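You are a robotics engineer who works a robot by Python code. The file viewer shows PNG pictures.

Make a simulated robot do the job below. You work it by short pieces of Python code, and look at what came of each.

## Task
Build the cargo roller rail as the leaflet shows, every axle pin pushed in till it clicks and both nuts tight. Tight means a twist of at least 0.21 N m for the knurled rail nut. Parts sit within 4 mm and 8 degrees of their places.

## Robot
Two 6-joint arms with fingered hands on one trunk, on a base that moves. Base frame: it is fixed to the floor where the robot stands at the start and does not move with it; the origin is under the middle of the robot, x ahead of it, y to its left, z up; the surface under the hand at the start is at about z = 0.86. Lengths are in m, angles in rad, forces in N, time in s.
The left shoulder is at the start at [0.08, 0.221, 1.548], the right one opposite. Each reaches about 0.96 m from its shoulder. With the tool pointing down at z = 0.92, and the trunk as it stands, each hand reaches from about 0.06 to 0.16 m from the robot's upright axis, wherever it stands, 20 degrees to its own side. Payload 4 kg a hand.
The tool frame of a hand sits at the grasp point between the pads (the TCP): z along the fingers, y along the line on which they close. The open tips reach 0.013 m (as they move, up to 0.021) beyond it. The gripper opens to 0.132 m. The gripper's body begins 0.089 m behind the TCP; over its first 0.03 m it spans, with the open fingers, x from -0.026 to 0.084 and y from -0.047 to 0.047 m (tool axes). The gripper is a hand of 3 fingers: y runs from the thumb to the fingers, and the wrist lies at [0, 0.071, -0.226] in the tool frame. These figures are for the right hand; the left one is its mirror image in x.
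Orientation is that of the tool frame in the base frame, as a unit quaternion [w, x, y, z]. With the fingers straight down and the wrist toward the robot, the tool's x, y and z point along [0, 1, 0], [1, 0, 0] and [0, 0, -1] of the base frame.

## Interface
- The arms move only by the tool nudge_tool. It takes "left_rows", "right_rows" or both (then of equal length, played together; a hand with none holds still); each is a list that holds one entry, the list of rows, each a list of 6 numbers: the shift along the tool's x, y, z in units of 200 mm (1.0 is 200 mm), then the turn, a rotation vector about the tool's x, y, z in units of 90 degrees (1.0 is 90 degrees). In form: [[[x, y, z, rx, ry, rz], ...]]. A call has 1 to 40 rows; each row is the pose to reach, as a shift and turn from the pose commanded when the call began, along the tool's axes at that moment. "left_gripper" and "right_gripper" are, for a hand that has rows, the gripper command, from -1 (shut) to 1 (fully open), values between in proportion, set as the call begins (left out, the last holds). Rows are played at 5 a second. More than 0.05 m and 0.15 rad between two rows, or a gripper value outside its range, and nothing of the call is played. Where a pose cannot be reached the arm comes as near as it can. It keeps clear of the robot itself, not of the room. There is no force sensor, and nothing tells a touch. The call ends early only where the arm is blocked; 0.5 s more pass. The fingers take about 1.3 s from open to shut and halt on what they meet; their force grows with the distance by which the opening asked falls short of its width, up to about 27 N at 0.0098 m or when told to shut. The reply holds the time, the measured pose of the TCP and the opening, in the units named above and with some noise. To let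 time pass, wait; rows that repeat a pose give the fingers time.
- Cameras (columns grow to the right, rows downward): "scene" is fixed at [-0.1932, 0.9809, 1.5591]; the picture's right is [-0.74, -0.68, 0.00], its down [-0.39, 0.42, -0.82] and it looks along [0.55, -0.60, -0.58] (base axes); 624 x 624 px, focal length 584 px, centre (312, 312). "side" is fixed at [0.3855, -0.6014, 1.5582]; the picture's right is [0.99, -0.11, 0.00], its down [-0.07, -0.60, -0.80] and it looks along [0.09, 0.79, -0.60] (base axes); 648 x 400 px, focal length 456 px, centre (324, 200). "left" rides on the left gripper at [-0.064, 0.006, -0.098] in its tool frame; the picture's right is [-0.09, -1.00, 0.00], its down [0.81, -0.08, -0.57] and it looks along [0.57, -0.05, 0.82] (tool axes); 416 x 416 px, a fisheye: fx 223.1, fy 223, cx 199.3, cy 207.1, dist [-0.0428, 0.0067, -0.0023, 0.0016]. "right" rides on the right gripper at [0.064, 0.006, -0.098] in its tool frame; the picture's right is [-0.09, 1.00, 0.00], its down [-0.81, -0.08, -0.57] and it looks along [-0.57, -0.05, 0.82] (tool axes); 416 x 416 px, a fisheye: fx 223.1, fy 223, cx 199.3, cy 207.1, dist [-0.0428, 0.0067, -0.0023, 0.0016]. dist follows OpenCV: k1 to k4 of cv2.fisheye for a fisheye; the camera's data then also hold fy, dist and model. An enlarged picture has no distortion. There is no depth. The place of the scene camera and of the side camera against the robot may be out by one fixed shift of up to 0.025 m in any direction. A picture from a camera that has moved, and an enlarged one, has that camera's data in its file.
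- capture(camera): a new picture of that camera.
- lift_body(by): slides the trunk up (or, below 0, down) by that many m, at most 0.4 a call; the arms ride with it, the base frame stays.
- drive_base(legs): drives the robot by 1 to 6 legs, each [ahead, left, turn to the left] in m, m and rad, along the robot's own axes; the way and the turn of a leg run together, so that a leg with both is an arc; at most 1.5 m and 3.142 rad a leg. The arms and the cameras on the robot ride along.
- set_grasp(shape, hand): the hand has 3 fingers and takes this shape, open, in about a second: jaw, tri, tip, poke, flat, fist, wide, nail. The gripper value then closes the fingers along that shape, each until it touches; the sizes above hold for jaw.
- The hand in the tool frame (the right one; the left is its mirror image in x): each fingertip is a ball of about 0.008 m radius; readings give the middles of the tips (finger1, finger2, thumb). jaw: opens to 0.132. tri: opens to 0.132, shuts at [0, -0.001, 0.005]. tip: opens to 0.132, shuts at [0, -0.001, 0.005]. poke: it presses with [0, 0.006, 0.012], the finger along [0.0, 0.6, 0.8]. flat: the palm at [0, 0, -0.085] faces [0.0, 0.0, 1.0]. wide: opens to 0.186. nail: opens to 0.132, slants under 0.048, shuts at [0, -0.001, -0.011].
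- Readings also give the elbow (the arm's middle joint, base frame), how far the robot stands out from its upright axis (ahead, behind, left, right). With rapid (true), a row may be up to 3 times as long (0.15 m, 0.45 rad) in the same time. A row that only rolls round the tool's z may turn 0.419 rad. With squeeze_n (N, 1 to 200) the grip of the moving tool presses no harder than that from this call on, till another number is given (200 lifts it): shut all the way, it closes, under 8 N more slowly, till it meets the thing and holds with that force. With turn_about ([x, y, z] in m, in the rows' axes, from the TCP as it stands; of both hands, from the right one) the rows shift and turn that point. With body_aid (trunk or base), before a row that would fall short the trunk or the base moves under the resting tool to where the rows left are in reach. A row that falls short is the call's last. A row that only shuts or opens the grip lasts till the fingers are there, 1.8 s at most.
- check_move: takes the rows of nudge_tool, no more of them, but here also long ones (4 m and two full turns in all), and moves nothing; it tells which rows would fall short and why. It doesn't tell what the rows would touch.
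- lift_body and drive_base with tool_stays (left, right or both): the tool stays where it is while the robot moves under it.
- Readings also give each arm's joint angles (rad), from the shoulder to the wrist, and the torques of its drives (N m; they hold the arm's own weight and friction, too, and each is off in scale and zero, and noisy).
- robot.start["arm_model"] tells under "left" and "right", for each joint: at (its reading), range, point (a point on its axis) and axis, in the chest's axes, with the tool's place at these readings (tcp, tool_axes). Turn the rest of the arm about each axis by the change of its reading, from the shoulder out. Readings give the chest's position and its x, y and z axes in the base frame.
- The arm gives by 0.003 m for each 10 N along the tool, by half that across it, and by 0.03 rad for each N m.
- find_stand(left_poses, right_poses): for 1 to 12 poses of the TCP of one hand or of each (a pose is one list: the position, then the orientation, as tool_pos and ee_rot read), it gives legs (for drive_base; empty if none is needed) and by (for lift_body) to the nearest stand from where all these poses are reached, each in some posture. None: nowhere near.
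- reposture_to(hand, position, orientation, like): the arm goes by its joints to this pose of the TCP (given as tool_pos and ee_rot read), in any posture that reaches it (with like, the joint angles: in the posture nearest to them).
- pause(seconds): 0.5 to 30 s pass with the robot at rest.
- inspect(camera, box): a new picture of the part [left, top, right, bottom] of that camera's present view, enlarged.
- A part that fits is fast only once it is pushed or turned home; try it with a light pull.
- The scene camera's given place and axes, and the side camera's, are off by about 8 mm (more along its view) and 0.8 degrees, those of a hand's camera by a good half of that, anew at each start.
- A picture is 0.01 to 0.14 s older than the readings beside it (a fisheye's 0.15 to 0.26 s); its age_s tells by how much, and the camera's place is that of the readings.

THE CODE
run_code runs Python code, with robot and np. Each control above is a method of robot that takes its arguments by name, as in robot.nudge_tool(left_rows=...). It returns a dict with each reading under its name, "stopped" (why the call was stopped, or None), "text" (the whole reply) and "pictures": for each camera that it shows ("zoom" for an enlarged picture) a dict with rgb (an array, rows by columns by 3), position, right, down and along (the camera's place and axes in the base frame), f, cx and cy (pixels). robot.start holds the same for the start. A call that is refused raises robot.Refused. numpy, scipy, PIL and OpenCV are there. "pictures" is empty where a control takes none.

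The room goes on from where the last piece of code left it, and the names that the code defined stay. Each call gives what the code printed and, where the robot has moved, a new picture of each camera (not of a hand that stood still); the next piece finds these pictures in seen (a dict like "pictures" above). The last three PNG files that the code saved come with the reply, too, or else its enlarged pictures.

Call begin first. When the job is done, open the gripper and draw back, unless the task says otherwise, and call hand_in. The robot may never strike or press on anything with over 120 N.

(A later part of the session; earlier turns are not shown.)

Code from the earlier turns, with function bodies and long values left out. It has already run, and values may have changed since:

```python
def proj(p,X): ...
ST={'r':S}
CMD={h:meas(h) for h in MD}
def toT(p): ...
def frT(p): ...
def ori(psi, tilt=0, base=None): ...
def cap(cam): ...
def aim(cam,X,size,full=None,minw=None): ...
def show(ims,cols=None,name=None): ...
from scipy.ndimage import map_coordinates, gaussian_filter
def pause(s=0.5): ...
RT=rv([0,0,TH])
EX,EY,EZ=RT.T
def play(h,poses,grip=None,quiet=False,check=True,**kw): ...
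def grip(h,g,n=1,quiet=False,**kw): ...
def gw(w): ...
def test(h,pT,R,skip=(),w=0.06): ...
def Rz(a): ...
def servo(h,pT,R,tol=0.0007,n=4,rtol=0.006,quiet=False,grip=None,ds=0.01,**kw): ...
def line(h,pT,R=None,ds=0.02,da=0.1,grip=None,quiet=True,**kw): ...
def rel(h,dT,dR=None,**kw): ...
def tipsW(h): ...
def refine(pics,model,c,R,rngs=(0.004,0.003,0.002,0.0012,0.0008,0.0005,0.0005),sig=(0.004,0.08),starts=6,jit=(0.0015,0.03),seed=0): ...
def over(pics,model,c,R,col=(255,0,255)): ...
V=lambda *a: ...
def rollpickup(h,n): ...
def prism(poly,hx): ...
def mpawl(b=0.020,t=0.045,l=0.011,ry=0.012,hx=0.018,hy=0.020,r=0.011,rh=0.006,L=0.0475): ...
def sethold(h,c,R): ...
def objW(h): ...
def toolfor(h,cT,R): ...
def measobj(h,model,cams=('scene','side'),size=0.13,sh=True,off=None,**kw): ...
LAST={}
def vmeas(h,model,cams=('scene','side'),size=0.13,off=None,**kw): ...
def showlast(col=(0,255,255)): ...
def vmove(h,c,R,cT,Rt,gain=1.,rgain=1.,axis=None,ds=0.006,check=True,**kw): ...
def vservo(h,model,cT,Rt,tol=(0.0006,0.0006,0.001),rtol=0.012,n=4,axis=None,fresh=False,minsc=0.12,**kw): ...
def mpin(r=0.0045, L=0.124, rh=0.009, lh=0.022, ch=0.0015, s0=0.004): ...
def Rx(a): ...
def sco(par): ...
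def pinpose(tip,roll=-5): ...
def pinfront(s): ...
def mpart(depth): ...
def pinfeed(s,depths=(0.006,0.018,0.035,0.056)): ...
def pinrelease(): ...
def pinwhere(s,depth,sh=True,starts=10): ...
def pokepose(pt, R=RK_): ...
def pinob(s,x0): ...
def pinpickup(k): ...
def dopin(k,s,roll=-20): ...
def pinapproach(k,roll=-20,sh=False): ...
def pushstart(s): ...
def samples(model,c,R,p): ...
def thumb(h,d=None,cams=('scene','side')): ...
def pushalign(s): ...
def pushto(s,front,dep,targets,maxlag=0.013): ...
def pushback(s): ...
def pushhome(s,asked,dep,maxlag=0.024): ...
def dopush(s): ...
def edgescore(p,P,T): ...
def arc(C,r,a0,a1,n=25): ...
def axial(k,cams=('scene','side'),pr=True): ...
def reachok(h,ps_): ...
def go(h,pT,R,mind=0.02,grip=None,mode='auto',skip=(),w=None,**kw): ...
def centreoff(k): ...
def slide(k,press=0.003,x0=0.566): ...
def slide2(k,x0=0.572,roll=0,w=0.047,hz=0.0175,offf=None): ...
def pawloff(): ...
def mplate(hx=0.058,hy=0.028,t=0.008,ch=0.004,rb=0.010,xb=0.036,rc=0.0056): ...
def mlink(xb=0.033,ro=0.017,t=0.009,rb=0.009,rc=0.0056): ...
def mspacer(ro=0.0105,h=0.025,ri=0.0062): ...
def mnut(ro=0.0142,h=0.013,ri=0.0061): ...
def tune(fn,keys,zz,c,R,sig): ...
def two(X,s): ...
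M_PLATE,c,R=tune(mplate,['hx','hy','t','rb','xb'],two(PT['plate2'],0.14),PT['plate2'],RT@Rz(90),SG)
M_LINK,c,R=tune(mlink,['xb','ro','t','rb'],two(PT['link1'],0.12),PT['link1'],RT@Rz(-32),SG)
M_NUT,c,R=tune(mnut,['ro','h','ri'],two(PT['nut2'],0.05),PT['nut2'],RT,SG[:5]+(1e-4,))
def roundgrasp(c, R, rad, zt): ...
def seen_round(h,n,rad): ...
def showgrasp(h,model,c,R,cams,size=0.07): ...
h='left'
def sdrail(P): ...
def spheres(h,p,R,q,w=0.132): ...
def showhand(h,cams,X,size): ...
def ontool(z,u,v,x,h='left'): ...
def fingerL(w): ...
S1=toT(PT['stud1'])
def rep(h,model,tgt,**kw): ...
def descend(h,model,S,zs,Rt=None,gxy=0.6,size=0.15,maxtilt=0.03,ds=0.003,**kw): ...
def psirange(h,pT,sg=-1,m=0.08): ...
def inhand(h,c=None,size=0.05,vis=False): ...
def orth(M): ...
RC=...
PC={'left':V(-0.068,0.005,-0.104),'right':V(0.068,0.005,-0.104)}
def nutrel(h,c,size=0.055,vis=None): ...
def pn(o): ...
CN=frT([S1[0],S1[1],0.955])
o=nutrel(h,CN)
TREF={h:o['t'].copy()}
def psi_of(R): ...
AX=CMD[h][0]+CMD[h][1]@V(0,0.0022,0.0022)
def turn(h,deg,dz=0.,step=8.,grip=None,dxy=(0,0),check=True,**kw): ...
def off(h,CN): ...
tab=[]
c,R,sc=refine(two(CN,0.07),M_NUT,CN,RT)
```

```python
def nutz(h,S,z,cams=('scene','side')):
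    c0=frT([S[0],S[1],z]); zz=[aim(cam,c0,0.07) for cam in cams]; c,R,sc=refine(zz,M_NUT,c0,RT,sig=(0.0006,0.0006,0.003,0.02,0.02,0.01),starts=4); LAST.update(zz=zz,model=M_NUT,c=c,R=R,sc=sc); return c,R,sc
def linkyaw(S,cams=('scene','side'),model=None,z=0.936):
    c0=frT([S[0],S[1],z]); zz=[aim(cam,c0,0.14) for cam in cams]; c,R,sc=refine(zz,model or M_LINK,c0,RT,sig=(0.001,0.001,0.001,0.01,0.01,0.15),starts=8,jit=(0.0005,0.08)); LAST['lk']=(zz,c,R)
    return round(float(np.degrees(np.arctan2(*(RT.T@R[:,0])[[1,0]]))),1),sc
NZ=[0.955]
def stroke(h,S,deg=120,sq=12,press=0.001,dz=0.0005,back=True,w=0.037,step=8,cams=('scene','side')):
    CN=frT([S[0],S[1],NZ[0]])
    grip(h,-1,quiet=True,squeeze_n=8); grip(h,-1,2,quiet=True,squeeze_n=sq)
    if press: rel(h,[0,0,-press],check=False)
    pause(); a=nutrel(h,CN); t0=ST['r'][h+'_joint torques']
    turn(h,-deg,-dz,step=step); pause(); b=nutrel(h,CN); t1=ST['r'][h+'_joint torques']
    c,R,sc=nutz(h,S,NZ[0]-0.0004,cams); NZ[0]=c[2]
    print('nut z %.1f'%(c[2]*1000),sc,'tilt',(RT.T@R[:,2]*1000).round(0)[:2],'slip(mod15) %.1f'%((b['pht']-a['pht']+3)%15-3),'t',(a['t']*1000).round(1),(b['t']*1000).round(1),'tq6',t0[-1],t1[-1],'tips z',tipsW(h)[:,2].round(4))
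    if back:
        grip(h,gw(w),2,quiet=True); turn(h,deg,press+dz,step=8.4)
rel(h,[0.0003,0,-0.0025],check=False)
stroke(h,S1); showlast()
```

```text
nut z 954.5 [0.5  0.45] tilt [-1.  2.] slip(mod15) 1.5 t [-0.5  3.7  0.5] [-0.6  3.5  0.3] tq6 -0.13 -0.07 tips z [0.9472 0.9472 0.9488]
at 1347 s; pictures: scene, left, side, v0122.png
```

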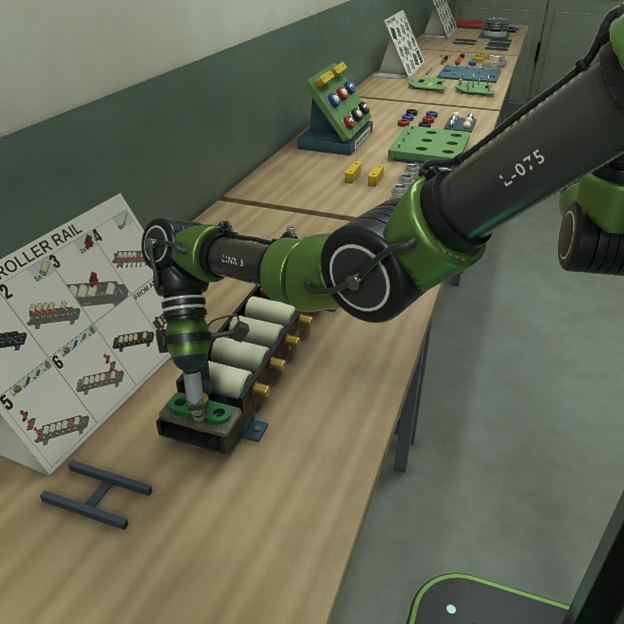

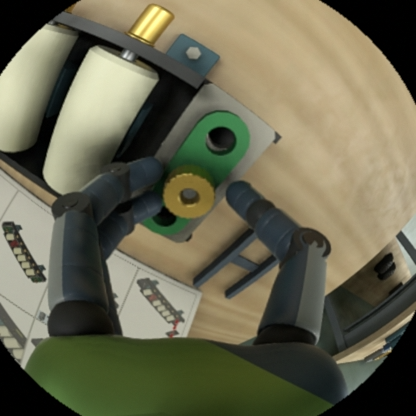

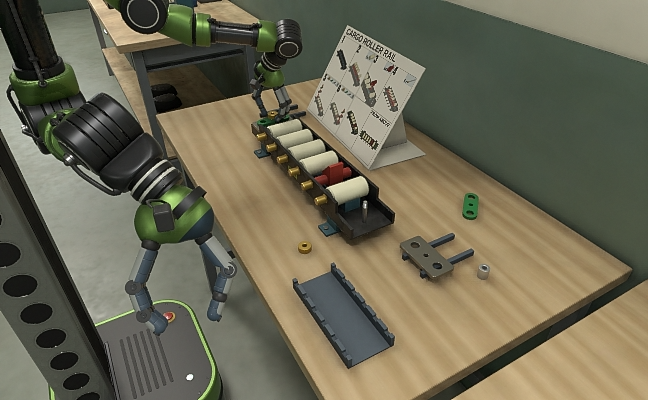

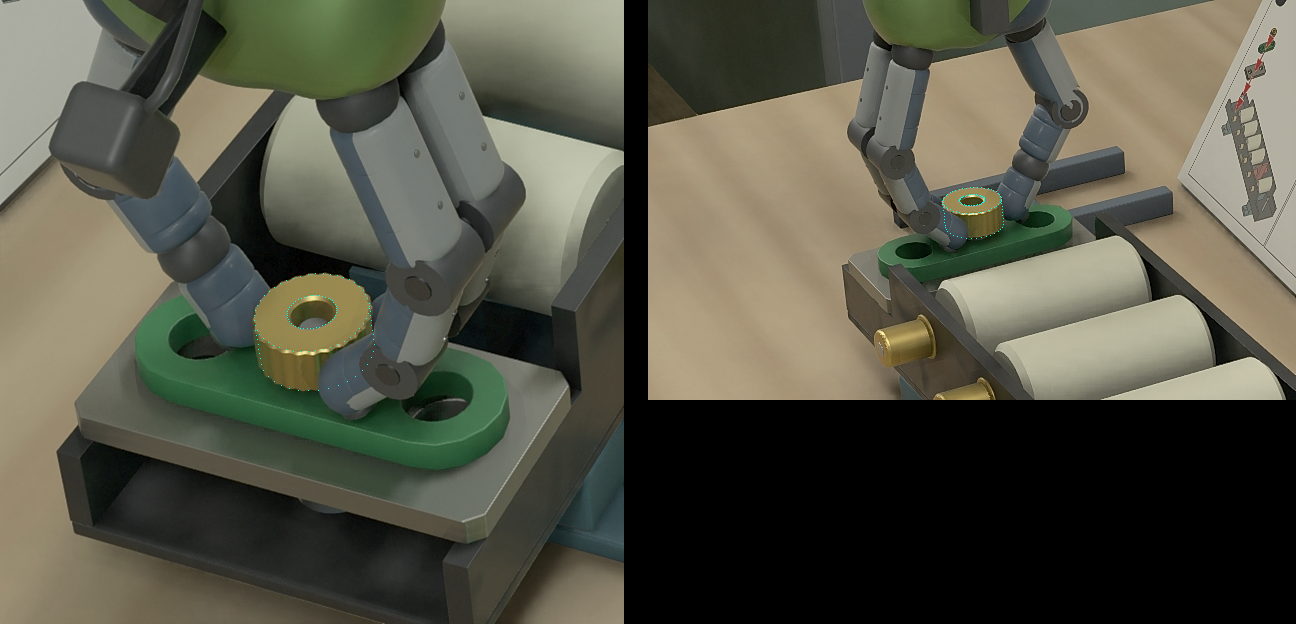

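```python
rel(h,[0,0,0.001],check=False)
for i in range(6):
    stroke(h,S1,press=0.0006,dz=0.0005)
print(linkyaw(S1,('side',))); showlast()
```

```text
nut z 954.0 [0.48 0.46] tilt [-0.  2.] slip(mod15) 1.7 t [-0.4  4.5  1.5] [-0.9  4.3  1.1] tq6 0.07 -0.19 tips z [0.9473 0.947  0.9478]
nut z 953.5 [0.44 0.45] tilt [0. 2.] slip(mod15) 0.7 t [-0.5  4.5  1.9] [-0.7  4.9  1.8] tq6 0.08 -0.22 tips z [0.9477 0.9481 0.9491]
nut z 953.0 [0.49 0.4 ] tilt [0. 3.] slip(mod15) 0.5 t [-1.2  4.   2. ] [-0.4  4.1  3.5] tq6 -0.16 -0.41 tips z [0.9477 0.9479 0.9496]
nut z 952.4 [0.46 0.35] tilt [0. 2.] slip(mod15) 0.8 t [-1.   4.1  4.8] [-1.4  4.1  3.6] tq6 -0.13 -0.46 tips z [0.9474 0.9468 0.9503]
nut z 952.0 [0.44 0.34] tilt [-1.  1.] slip(mod15) 0.3 t [-2.   4.9  3.1] [-1.5  4.9  3.7] tq6 -0.14 -0.38 tips z [0.9486 0.9473 0.9482]
nut z 951.4 [0.41 0.32] tilt [-1.  0.] slip(mod15) -0.1 t [-0.4  4.3  6.1] [-0.8  4.2  4.7] tq6 0.04 -0.45 tips z [0.9486 0.9496 0.9502]
(0.6, array([0.37]))
at 1423 s; pictures: scene, side, v0123.png
```

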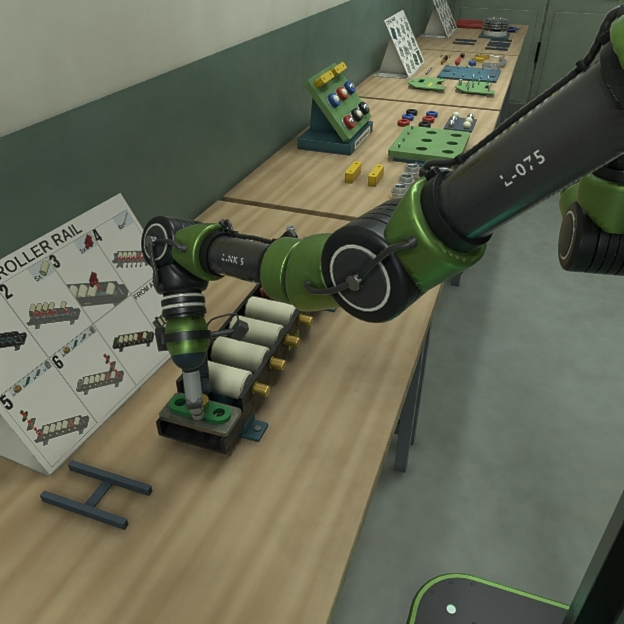

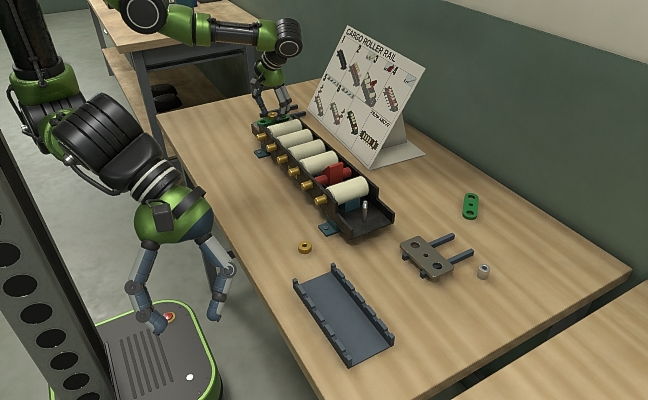

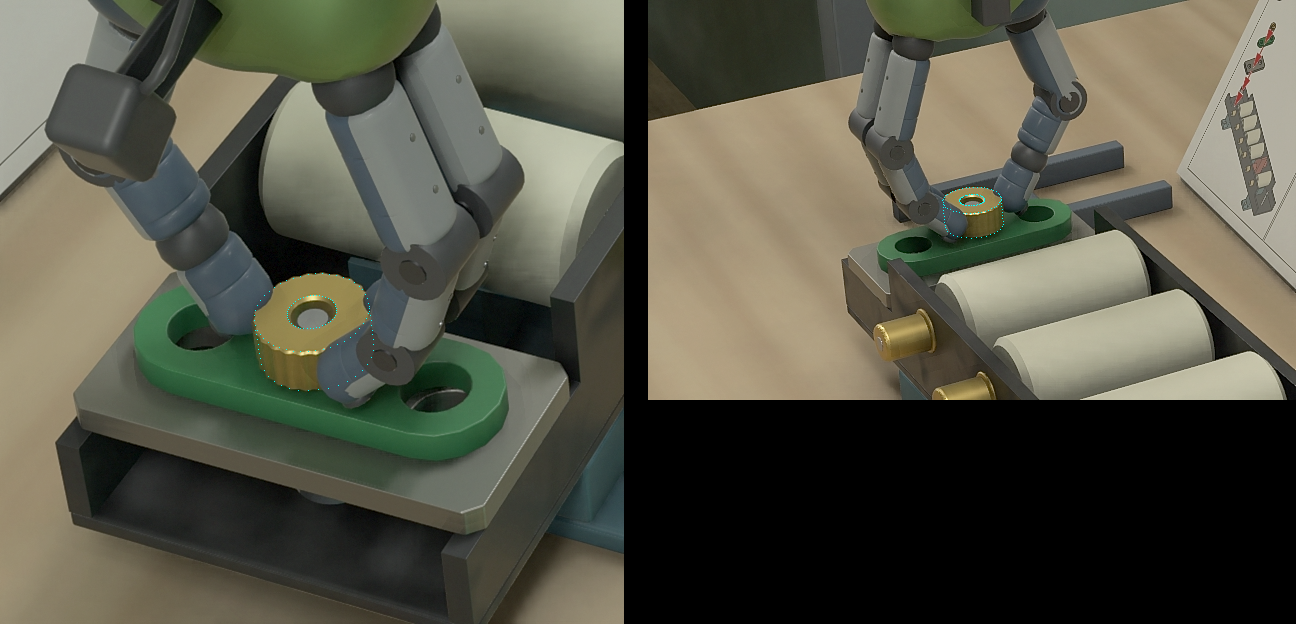

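```python
def trim(h,S,tz,n=2,gain=0.7):
    CN=frT([S[0],S[1],NZ[0]])
    for i in range(n+1):
        pause(); o=nutrel(h,CN); tg=TREF[h].copy(); tg[2]=tz; d=RT.T@(CMD[h][1]@(o['t']-tg))
        if i==n or np.abs(d).max()<0.0007: break
        rel(h,gain*d,check=False)
    print('  trim',i,(d*1000).round(1),'tips',tipsW(h)[:,2].round(4))
for i in range(3):
    trim(h,S1,0.0032 if i<2 else 0.0036)
    stroke(h,S1,press=0,dz=0.0005)
print(linkyaw(S1,('side',))); showlast()
```

```text
trim 2 [ 0.9  1.  -0.7] tips [0.9473 0.9473 0.947 ]
nut z 951.0 [0.46 0.35] tilt [-1. -1.] slip(mod15) 0.6 t [0.1 3.8 3.7] [-0.8  4.3  2.9] tq6 -0.09 -0.23 tips z [0.9475 0.9475 0.9484]
  trim 0 [ 0.1 -0.1 -0. ] tips [0.9469 0.9465 0.9491]
nut z 950.4 [0.48 0.34] tilt [-1. -1.] slip(mod15) 0.1 t [-1.3  4.   2.9] [-0.8  3.5  3.6] tq6 -0.11 -0.16 tips z [0.947  0.9466 0.9476]
  trim 2 [ 0.5  0.9 -0.8] tips [0.9464 0.9464 0.9467]
nut z 950.0 [0.46 0.33] tilt [-0. -0.] slip(mod15) 0.3 t [0.  3.6 3.9] [-0.6  4.3  3.5] tq6 -0.16 -0.33 tips z [0.9452 0.9448 0.9473]
(9.4, array([0.27]))
at 1464 s; pictures: scene, left, side, v0124.png
```

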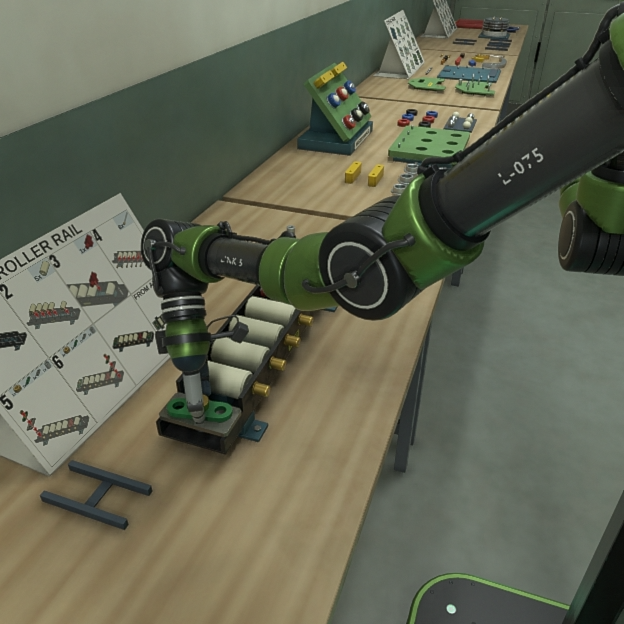

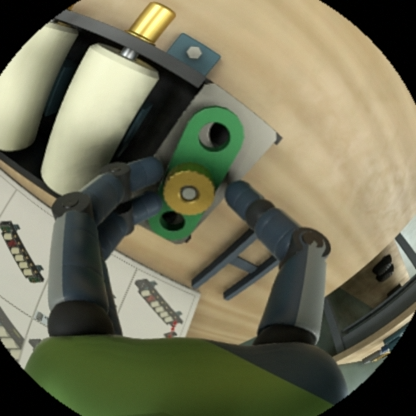

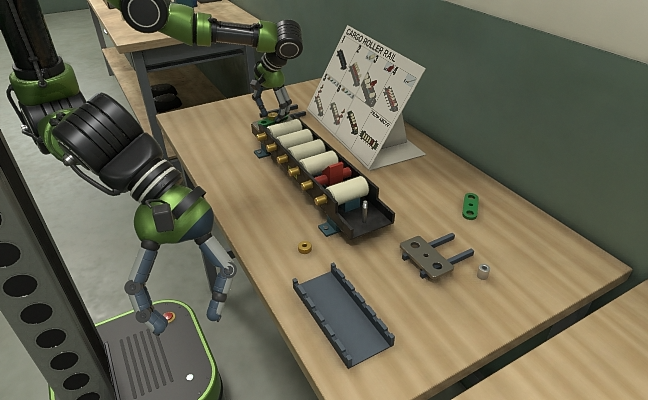

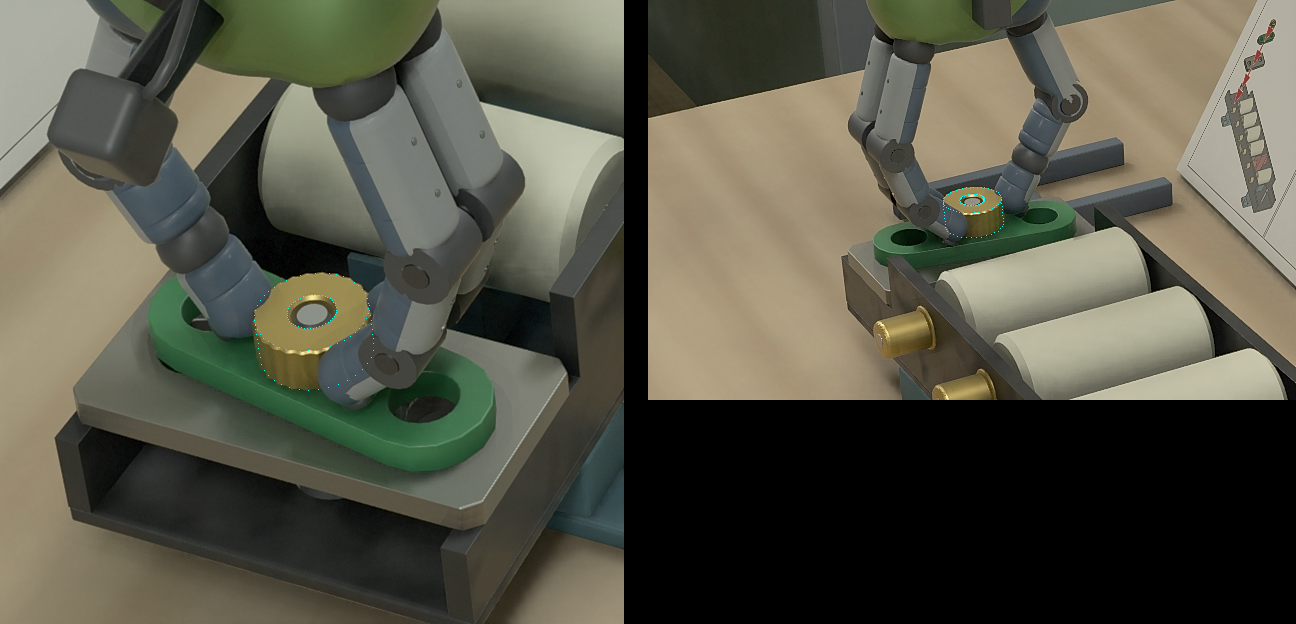

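```python
NUTPOSE=(CMD[h][0].copy(),CMD[h][1].copy()); print(toT(NUTPOSE[0]))
rel(h,[0,0,0.03],ds=0.008)
go(h,[S1[0],S1[1],1.0],ori(-170),grip=gw(0.112),skip=['stud1']); pause()
yl,sc=linkyaw(S1); print(yl,sc); zz,cL,RL=LAST['lk']; print(toT(cL)); show(over(zz,M_LINK,cL,RL))
RLk=ori(yl+180); gL=toT(cL-0.0019*RLk[:,1]); gL[2]=0.927+0.0045+0.0085+0.002
line(h,gL+[0,0,0.02],RLk); servo(h,gL+[0,0,0.012],RLk,n=3)
showgrasp(h,M_LINK,cL,RL,('scene','side','left'),size=0.15)
```

```text
[0.5722 0.4303 0.9509]
left at [0.5727 0.4314 1.0013] err mm [1.3 2.3 1.3] rot [ 0.002 -0.003  0.005] w 0.1117
11.4 [0.53 0.49]
[0.5713 0.4295 0.9359]
servo 3 at [0.5731 0.4315 0.9547] err [-0.1  1.6  0.7] rot [-2. -1.  0.] cmd-tgt [ 0.6 -0.8 -0.8]
at 1473 s; pictures: scene, left, side, v0125.png, v0126.png
```

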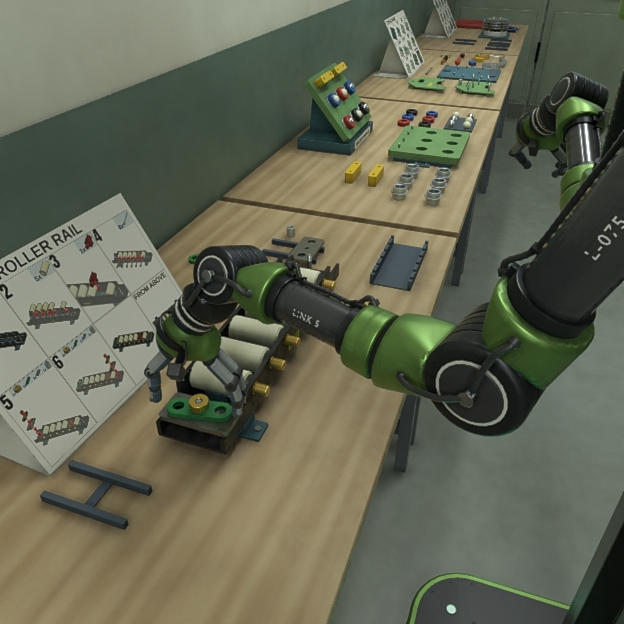

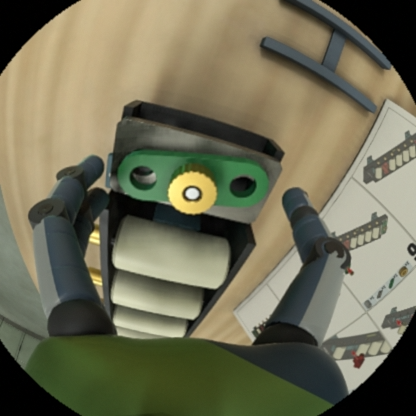

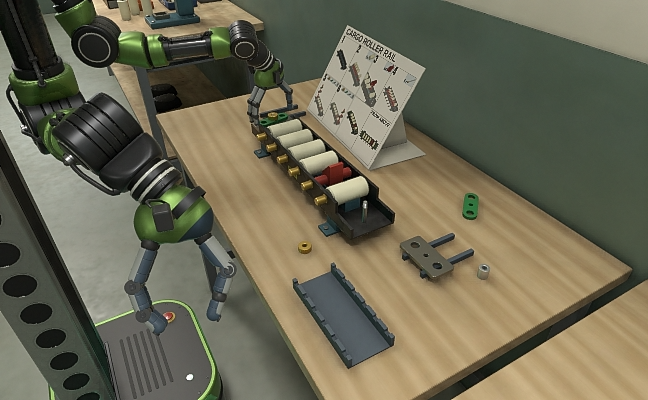

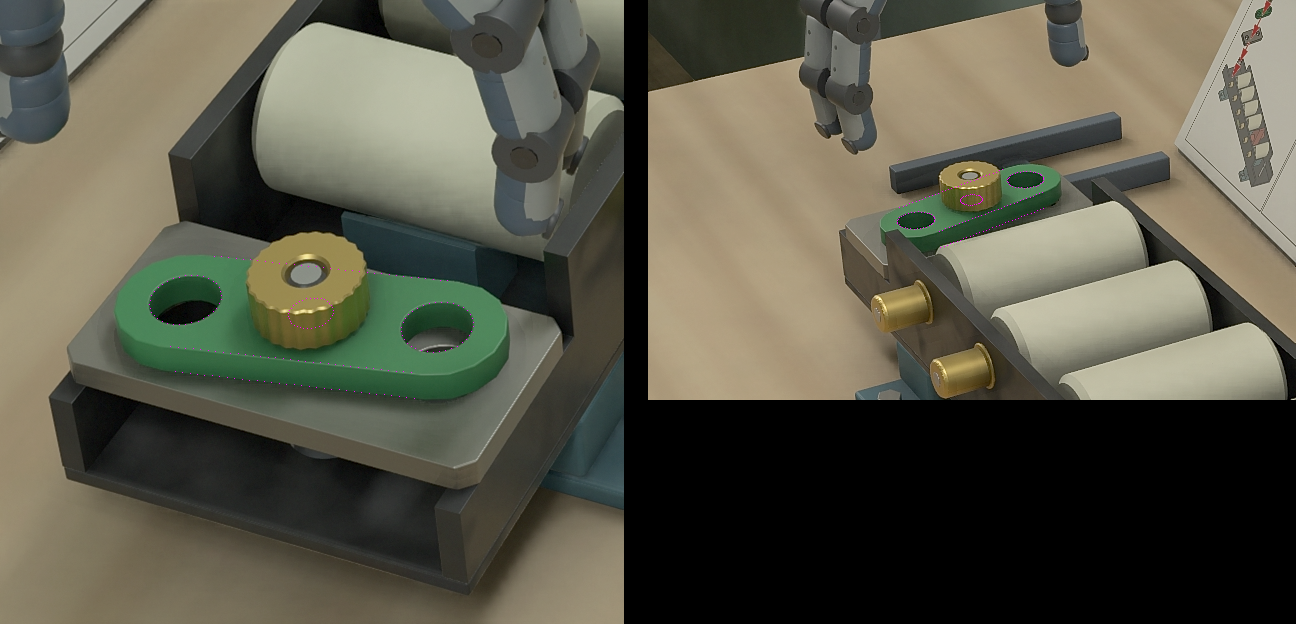

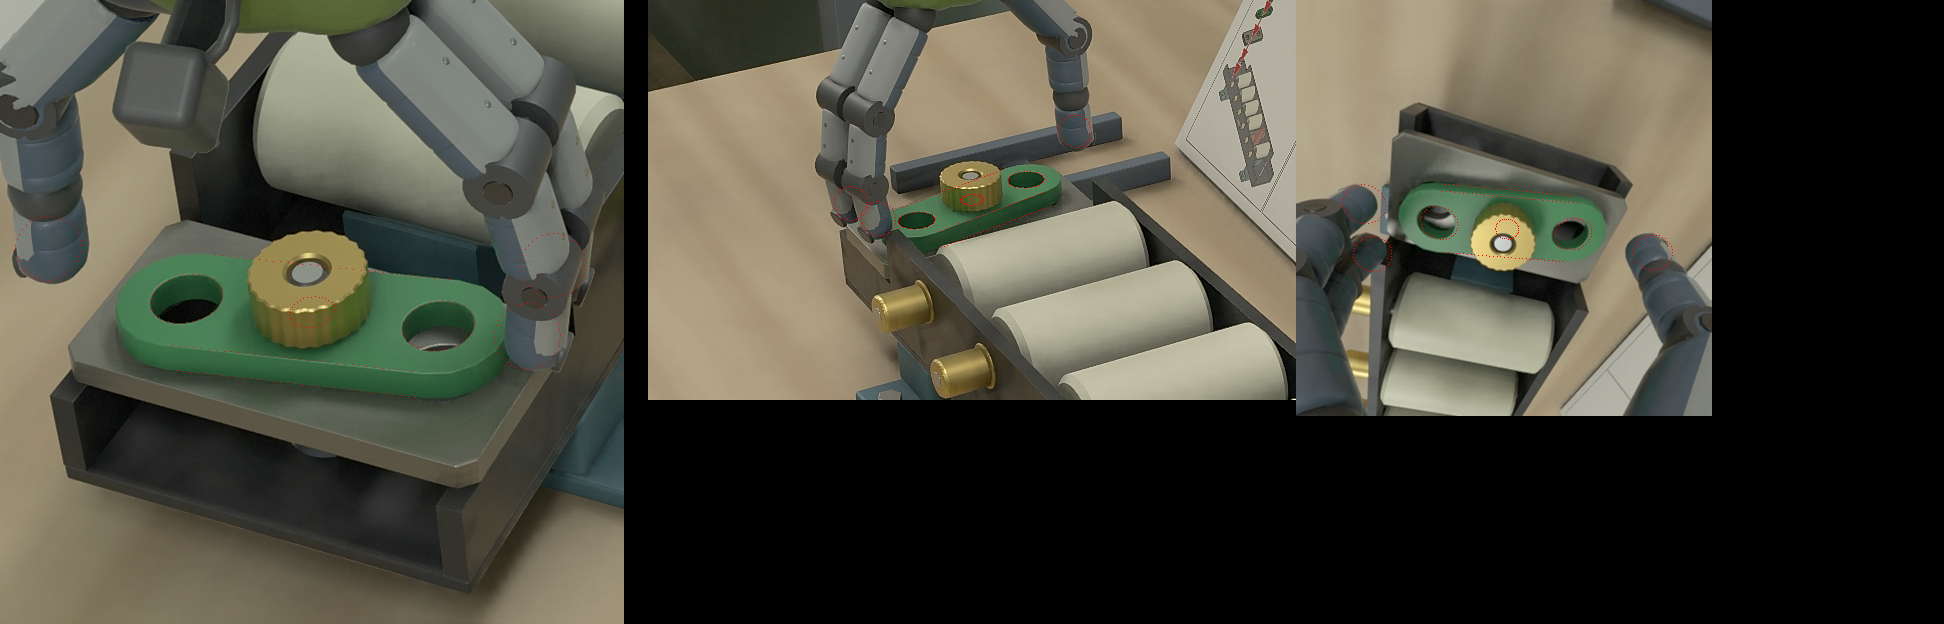

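```python
rel(h,[0,0,0.02],ds=0.008)
Rp=ori(-180); P0=V(0.607-0.0645,0.4295+0.0072+0.0171+0.0088+0.004,0.9385+0.0044+0.0005)
print(test(h,P0,Rp,w=0.112),test(h,P0-[0,0.012,0],Rp,w=0.112,skip=['link1','plate1']))
line(h,P0+[0,0,0.03],Rp); line(h,P0+[0,0,0.004],Rp,ds=0.006); servo(h,P0,Rp,n=2)
print(toT(tipsW(h)[2]),linkyaw(S1))
rel(h,[0,-0.006,0],ds=0.002); pause(); yl,sc=linkyaw(S1); print(toT(tipsW(h)[2]),yl,sc)
zz,cL,RL=LAST['lk']; show(over(zz,M_LINK,cL,RL))
```

```text
((0.007, 'plate1'), 24, 0.13, [-0.22, 0.12, 1.49, -0.17, -0.93, -2.87]) ((0.017, 'rail'), 24, 0.17, [-0.25, 0.12, 1.48, -0.19, -0.93, -2.83])
servo 2 at [0.5416 0.4648 0.9423] err [-0.9 -1.8 -1.1] rot [-2.  3.  0.] cmd-tgt [ 0.3 -2.2 -0.7]
[0.6061 0.4656 0.9381] (11.4, array([0.33, 0.48]))
[0.6065 0.4608 0.9394] 10.2 [0.42 0.48]
at 1481 s; pictures: scene, left, side, v0127.png
```

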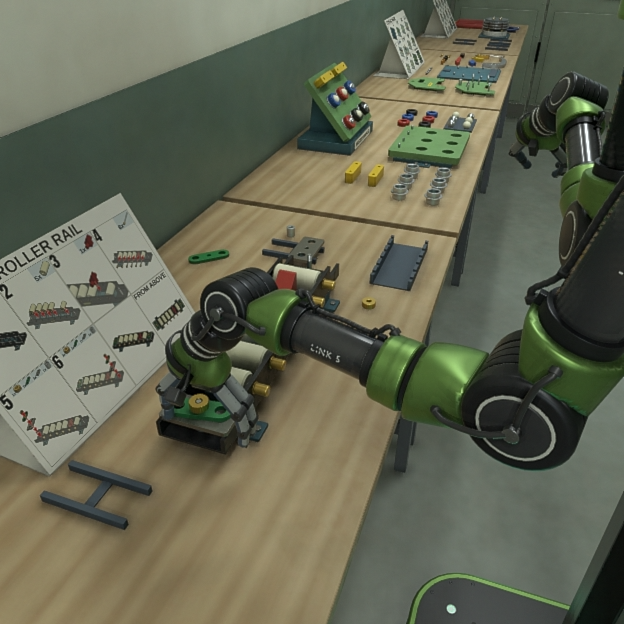

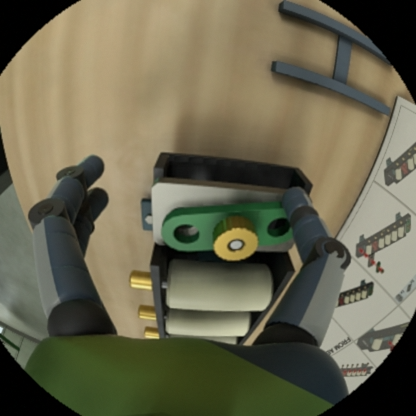

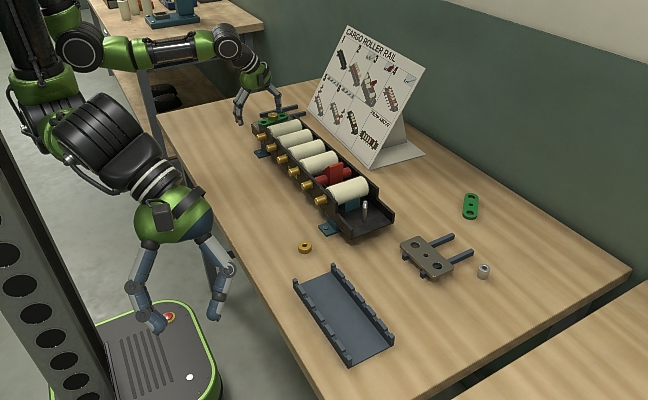

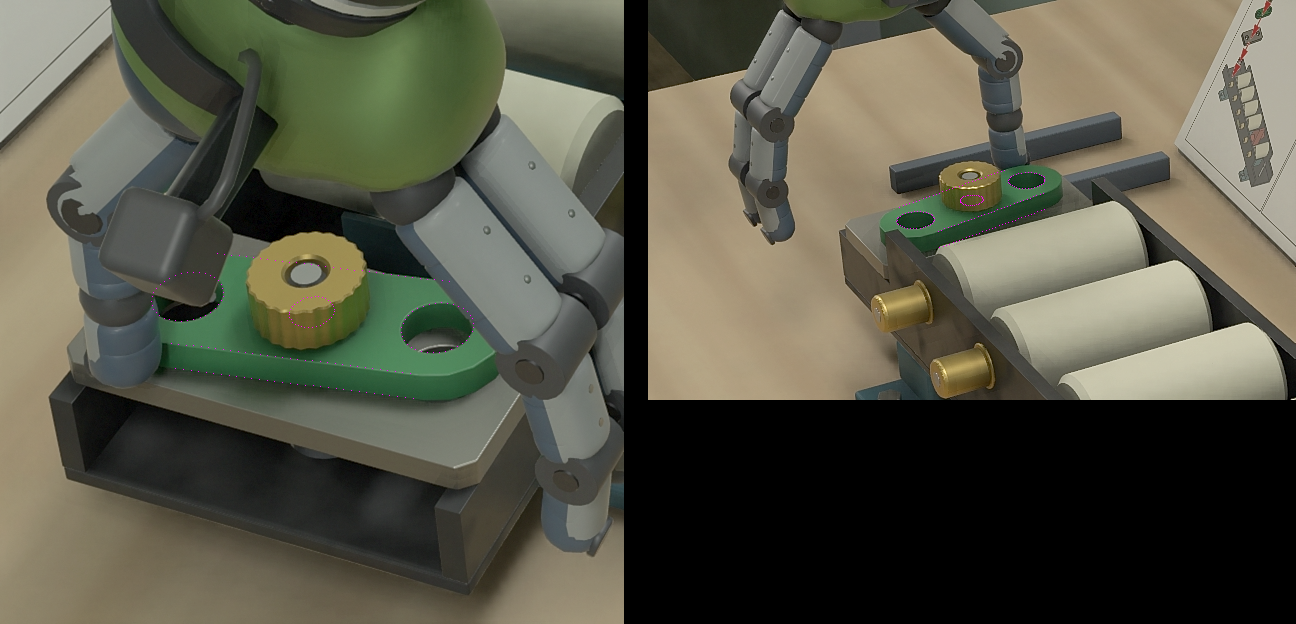

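```python
for i in range(6):
    d=min(0.003,0.6*0.036*np.radians(yl-0.8)+0.0002)
    rel(h,[0,-d,0],ds=0.001); pause(); yl,sc=linkyaw(S1); print(round(d*1000,1),toT(tipsW(h)[2]),yl,sc)
    if yl<2.0: break
rel(h,[0,0.005,0.001],ds=0.002); rel(h,[0,0,0.04],ds=0.008); pause()
print(linkyaw(S1)); zz,cL,RL=LAST['lk']; print(toT(cL)); show(over(zz,M_LINK,cL,RL)); print(linkyaw(S1,model=M_PLATE,z=0.927))
```

```text
3.0 [0.606  0.458  0.9395] 6.6 [0.46 0.47]
2.4 [0.6071 0.454  0.9387] 1.6 [0.45 0.47]
(1.6, array([0.55, 0.49]))
[0.571  0.4286 0.936 ]
(-0.1, array([0.57, 0.15]))
at 1487 s; pictures: scene, left, side, v0128.png
```

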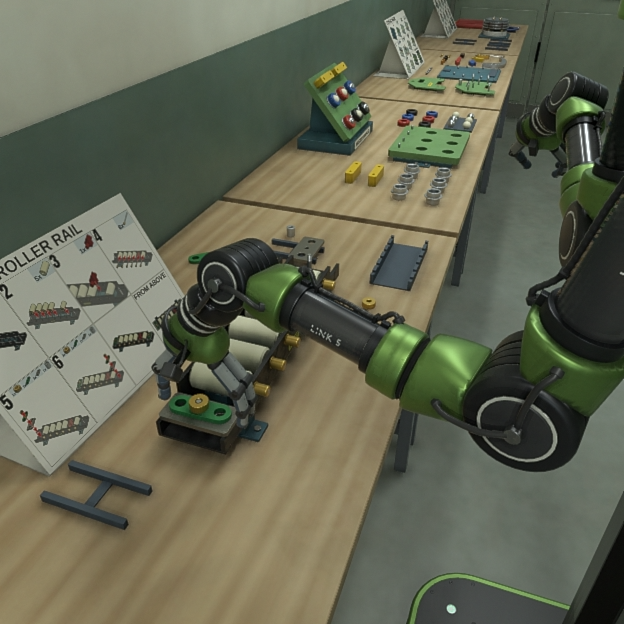

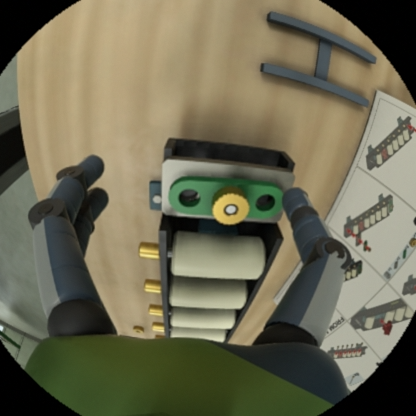

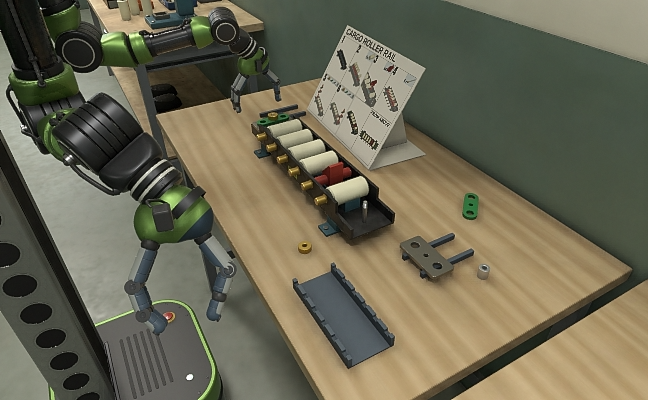

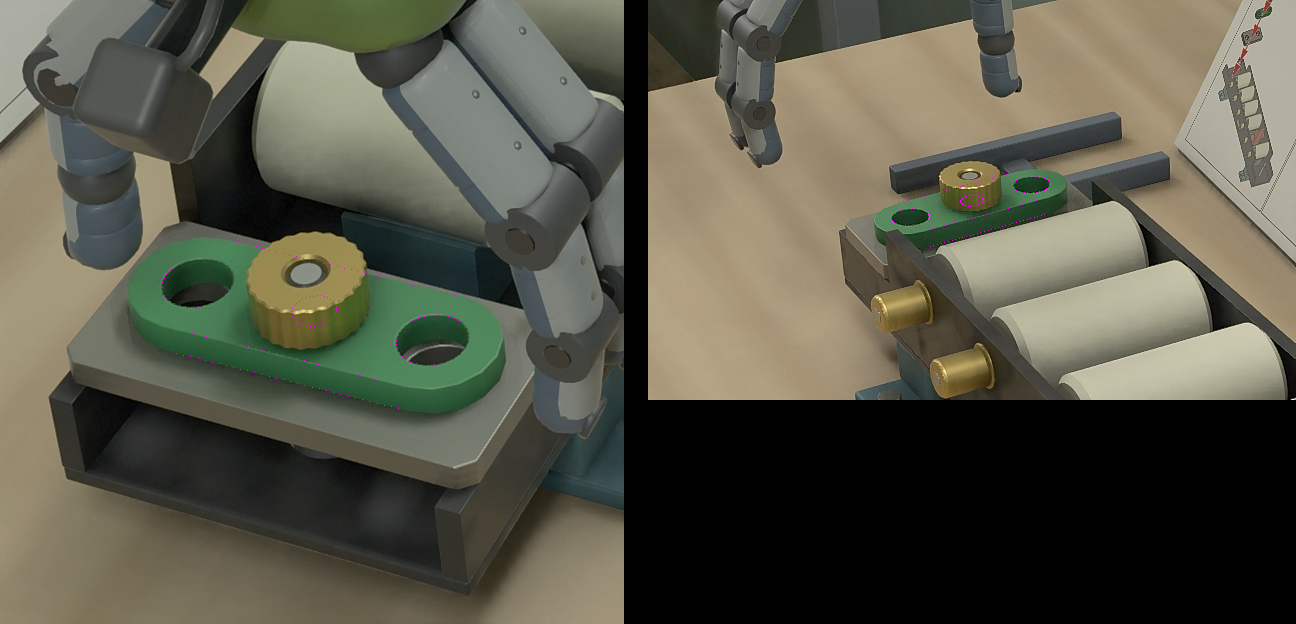

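```python
grip(h,gw(0.037),2,quiet=True)
pN,RN=NUTPOSE; pN=toT(pN)
line(h,toT(CMD[h][0])+[0.015,-0.015,0.012]); line(h,pN+[0,0,0.035],ori(-165)); line(h,pN+[0,0,0.03],RN,da=0.12); line(h,pN+[0,0,0.008],RN,ds=0.006); pause()
o=nutrel(h,frT([S1[0],S1[1],NZ[0]])); print(pn(o))
line(h,pN+[0,0,0.0015],RN,ds=0.003); pause(); o=nutrel(h,frT([S1[0],S1[1],NZ[0]])); print(pn(o),tipsW(h)[:,2])
def linkhand(h,S):
    c0=frT([S[0],S[1],0.936]); z=aim(h,c0,0.13); c,R,sc=refine([z],M_LINK[:6],c0,RT,sig=(0.003,0.003,0.003,0.01,0.01,0.12),starts=6,jit=(0.001,0.05)); LAST['lh']=(z,c,R)
    return round(float(np.degrees(np.arctan2(*(RT.T@R[:,0])[[1,0]]))),1),float(sc[0])
def slowturn(h,S,n,dg=10,dz=0.00004,stopslip=4.,ly0=None):
    CN=frT([S[0],S[1],NZ[0]]); pause(); a=nutrel(h,CN); l0=linkhand(h,S)[0] if ly0 is None else ly0; tot=0
    for i in range(n):
        turn(h,-dg,-dz,step=5); pause(); b=nutrel(h,CN); d=(a['ph']-b['ph']+2.5)%15-2.5; tot+=d; l=linkhand(h,S); tp=np.array(ST['r'][h+'_fingertips'])
        print('psi %.0f nut turned %.1f (sum %.1f) k%d'%(b['psi'],d,tot,b['k']),'t',(b['t']*1000).round(1),'link',l,'tq',ST['r'][h+'_joint torques'][4:],'tipz',tipsW(h)[:,2].round(4),'tipx',(tp[:,0]*1000).round(1)); a=b
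        if dg-d>stopslip or (abs(l[0]-l0)>1.8 and l[1]>0.25): return False
    return True
print(linkhand(h,S1))
grip(h,-1,quiet=True,squeeze_n=8); grip(h,-1,2,quiet=True,squeeze_n=12)
print(slowturn(h,S1,12))
```

```text
t [-0.6  4.5 11.5] sc 0.58 k 24 phase world 3.9 tool 4.0 psi -60.1
t [-1.3  3.8  4.8] sc 0.55 k 24 phase world 3.8 tool 4.0 psi -60.2 [0.9472 0.9473 0.9483]
(1.7, 0.54)
psi -70 nut turned 9.6 (sum 9.6) k24 t [-1.3  4.4  4.5] link (1.8, 0.48) tq [-0.73, -0.71, -0.22] tipz [0.9486 0.9478 0.9499] tipx [-11.3  12.7  -0.2]
psi -80 nut turned 10.2 (sum 19.7) k24 t [-1.2  4.3  4.9] link (1.9, 0.52) tq [-0.76, -0.6, -0.18] tipz [0.9474 0.9467 0.9487] tipx [-11.3  12.7  -0.2]
psi -90 nut turned 10.0 (sum 29.7) k24 t [-1.2  4.4  4.7] link (1.7, 0.51) tq [-0.87, -0.63, -0.19] tipz [0.9473 0.9465 0.9486] tipx [-11.3  12.7  -0.2]
psi -100 nut turned 10.1 (sum 39.8) k24 t [-0.9  4.5  5. ] link (1.9, 0.52) tq [-1.33, -0.88, -0.35] tipz [0.9478 0.9471 0.9489] tipx [-11.3  12.7  -0.2]
psi -110 nut turned 9.6 (sum 49.5) k24 t [-0.7  4.4  5.7] link (1.9, 0.51) tq [-1.5, -0.9, -0.44] tipz [0.9481 0.9474 0.9498] tipx [-11.3  12.7   0.3]
psi -120 nut turned 10.0 (sum 59.4) k24 t [-1.4  4.5  4.9] link (1.9, 0.47) tq [-1.58, 0.26, 0.0] tipz [0.9482 0.9475 0.9483] tipx [-11.3  12.7  -0.2]
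psi -130 nut turned 9.6 (sum 69.1) k24 t [-1.3  4.5  5.1] link (1.8, 0.44) tq [-1.55, 0.32, 0.02] tipz [0.9483 0.9474 0.9483] tipx [-11.3  12.7  -0.2]
psi -140 nut turned 10.1 (sum 79.2) k24 t [-1.   5.2  5.5] link (1.7, 0.39) tq [-2.1, 0.47, -0.16] tipz [0.9473 0.9477 0.9486] tipx [-11.4  12.7  -0.2]
psi -150 nut turned 10.2 (sum 89.4) k24 t [-1.   5.1  5.5] link (1.4, 0.34) tq [-1.65, 0.61, -0.16] tipz [0.9473 0.9478 0.9487] tipx [-11.4  12.7  -0.2]
psi -159 nut turned 9.7 (sum 99.1) k24 t [-1.   5.   5.1] link (1.7, 0.27) tq [-1.87, 0.42, -0.39] tipz [0.9469 0.9473 0.9482] tipx [-11.4  12.7  -0.2]
psi -170 nut turned 10.4 (sum 109.5) k24 t [-0.7  5.   5.7] link (1.6, 0.28) tq [-1.58, 0.58, -0.42] tipz [0.9469 0.9475 0.9481] tipx [-11.4  12.7  -0.2]
psi -180 nut turned 9.8 (sum 119.3) k24 t [-1.   4.9  5.5] link (1.8, 0.27) tq [-1.54, 0.78, -0.47] tipz [0.9481 0.9486 0.9494] tipx [-11.4  12.7  -0.2]
True
at 1519 s; pictures: scene, left, side, 3934_zoom.png, 3939_zoom.png, 3941_zoom.png
```

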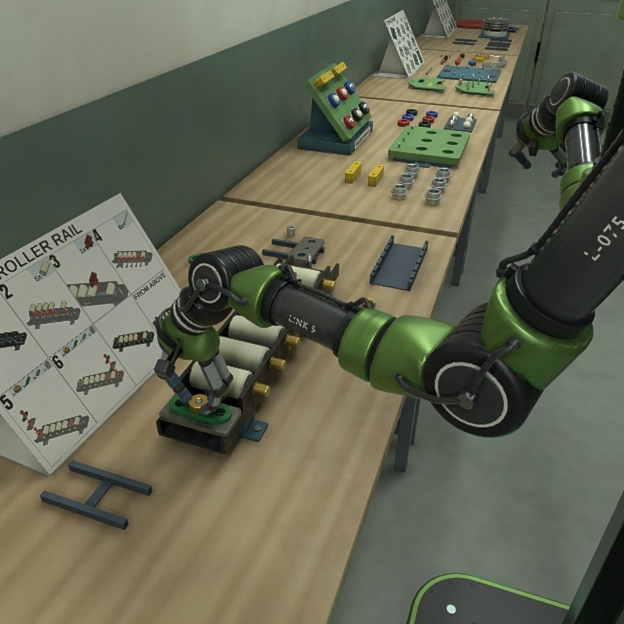

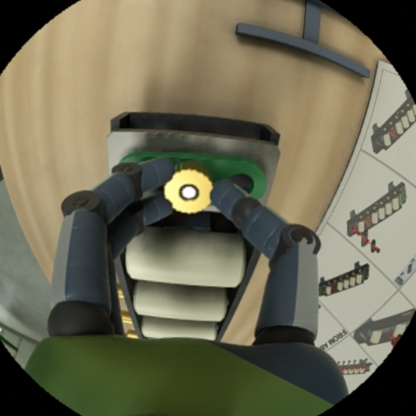

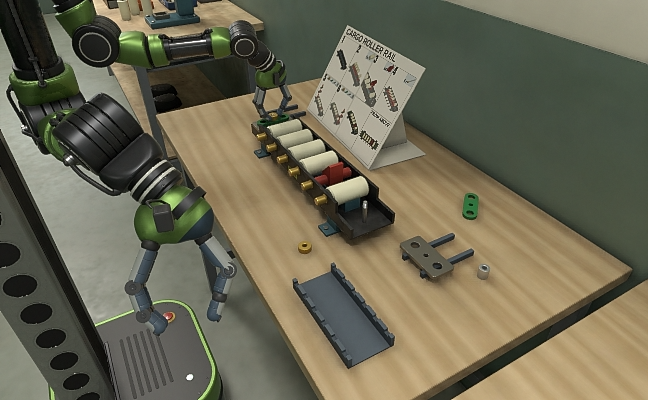

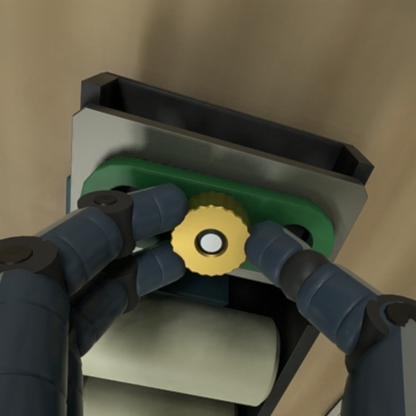

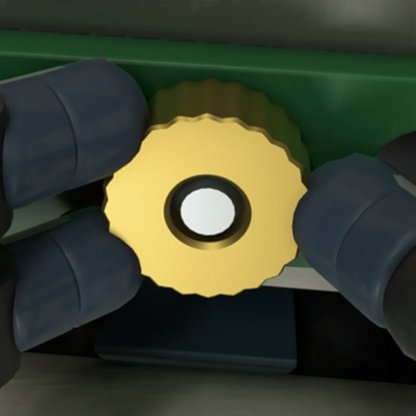

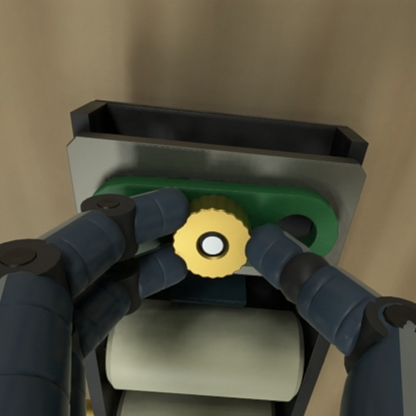

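```python
c,R,sc=nutz(h,S1,0.9495); NZ[0]=c[2]; print(c[2],sc)
def swingback(h,pN,RN,up=0.003,w=0.037):
    grip(h,gw(w),2,quiet=True); rel(h,[0,0,up],check=False)
    turn(h,(psi_of(RN)-psi_of(CMD[h][1]))%360,step=8.4); line(h,pN,RN,ds=0.003); pause()
swingback(h,pN+[0,0,0.0013],RN); o=nutrel(h,frT([S1[0],S1[1],NZ[0]])); print(pn(o),tipsW(h)[:,2])
grip(h,-1,quiet=True,squeeze_n=8); grip(h,-1,2,quiet=True,squeeze_n=12)
print(slowturn(h,S1,12,dz=0.00002)); show([LAST['hz'][0],LAST['lh'][0]])
```

```text
0.9494864602185501 [0.43 0.35]
t [-2.8  4.4  4.9] sc 0.59 k 24 phase world 4.2 tool 4.0 psi -59.8 [0.9472 0.9464 0.9477]
psi -70 nut turned 10.2 (sum 10.2) k24 t [-2.7  4.3  4.6] link (1.8, 0.5) tq [-0.6, -0.69, -0.21] tipz [0.9472 0.9448 0.9464] tipx [-11.7  12.    0.1]
psi -80 nut turned 10.1 (sum 20.3) k24 t [-2.2  4.4  5.2] link (1.8, 0.57) tq [-0.66, -1.08, -0.43] tipz [0.9498 0.9475 0.949 ] tipx [-11.7  12.    0.1]
psi -90 nut turned 9.9 (sum 30.3) k24 t [-2.5  4.3  5.2] link (1.9, 0.53) tq [-0.85, -0.78, -0.28] tipz [0.9501 0.9477 0.9493] tipx [-11.7  12.    0.1]
psi -100 nut turned 9.4 (sum 39.7) k24 t [-2.1  4.1  5.8] link (1.9, 0.56) tq [-0.74, -0.94, -0.45] tipz [0.9484 0.9461 0.9476] tipx [-11.7  12.    0.1]
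psi -110 nut turned 10.2 (sum 49.9) k24 t [-1.9  4.4  6.2] link (1.7, 0.51) tq [-1.47, -0.98, -0.5] tipz [0.9486 0.9461 0.9478] tipx [-11.7  12.    0.1]
psi -120 nut turned 10.4 (sum 60.2) k24 t [-2.3  4.5  5.5] link (1.9, 0.45) tq [-1.48, -0.66, -0.34] tipz [0.9489 0.9464 0.9481] tipx [-11.7  12.    0.1]
psi -130 nut turned 9.7 (sum 70.0) k24 t [-2.2  4.5  5.6] link (1.8, 0.44) tq [-1.87, -0.74, -0.52] tipz [0.9493 0.9469 0.9487] tipx [-11.7  12.    0.1]
psi -140 nut turned 9.7 (sum 79.6) k24 t [-1.5  4.5  6.8] link (1.8, 0.4) tq [-1.85, -0.68, -0.6] tipz [0.9492 0.9468 0.9493] tipx [-11.7  12.   -0.5]
psi -150 nut turned 10.1 (sum 89.7) k24 t [-1.9  4.5  6.1] link (1.5, 0.32) tq [-1.96, -0.14, -0.47] tipz [0.9496 0.9472 0.9498] tipx [-11.7  12.   -0.5]
psi -160 nut turned 9.6 (sum 99.3) k24 t [-1.7  4.5  6.2] link (1.5, 0.29) tq [-2.1, -0.08, -0.64] tipz [0.9496 0.9472 0.9498] tipx [-11.7  12.   -0.5]
psi -169 nut turned 9.6 (sum 108.9) k24 t [-1.7  4.5  6.3] link (1.4, 0.3) tq [-1.68, 0.17, -0.54] tipz [0.9492 0.9468 0.9494] tipx [-11.7  12.   -0.5]
psi -180 nut turned 9.9 (sum 118.8) k24 t [-1.5  4.4  6.4] link (1.4, 0.27) tq [-1.93, 0.26, -0.71] tipz [0.9492 0.9467 0.9497] tipx [-11.7  12.   -1.1]
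True
at 1547 s; pictures: scene, side, v0129.png
```

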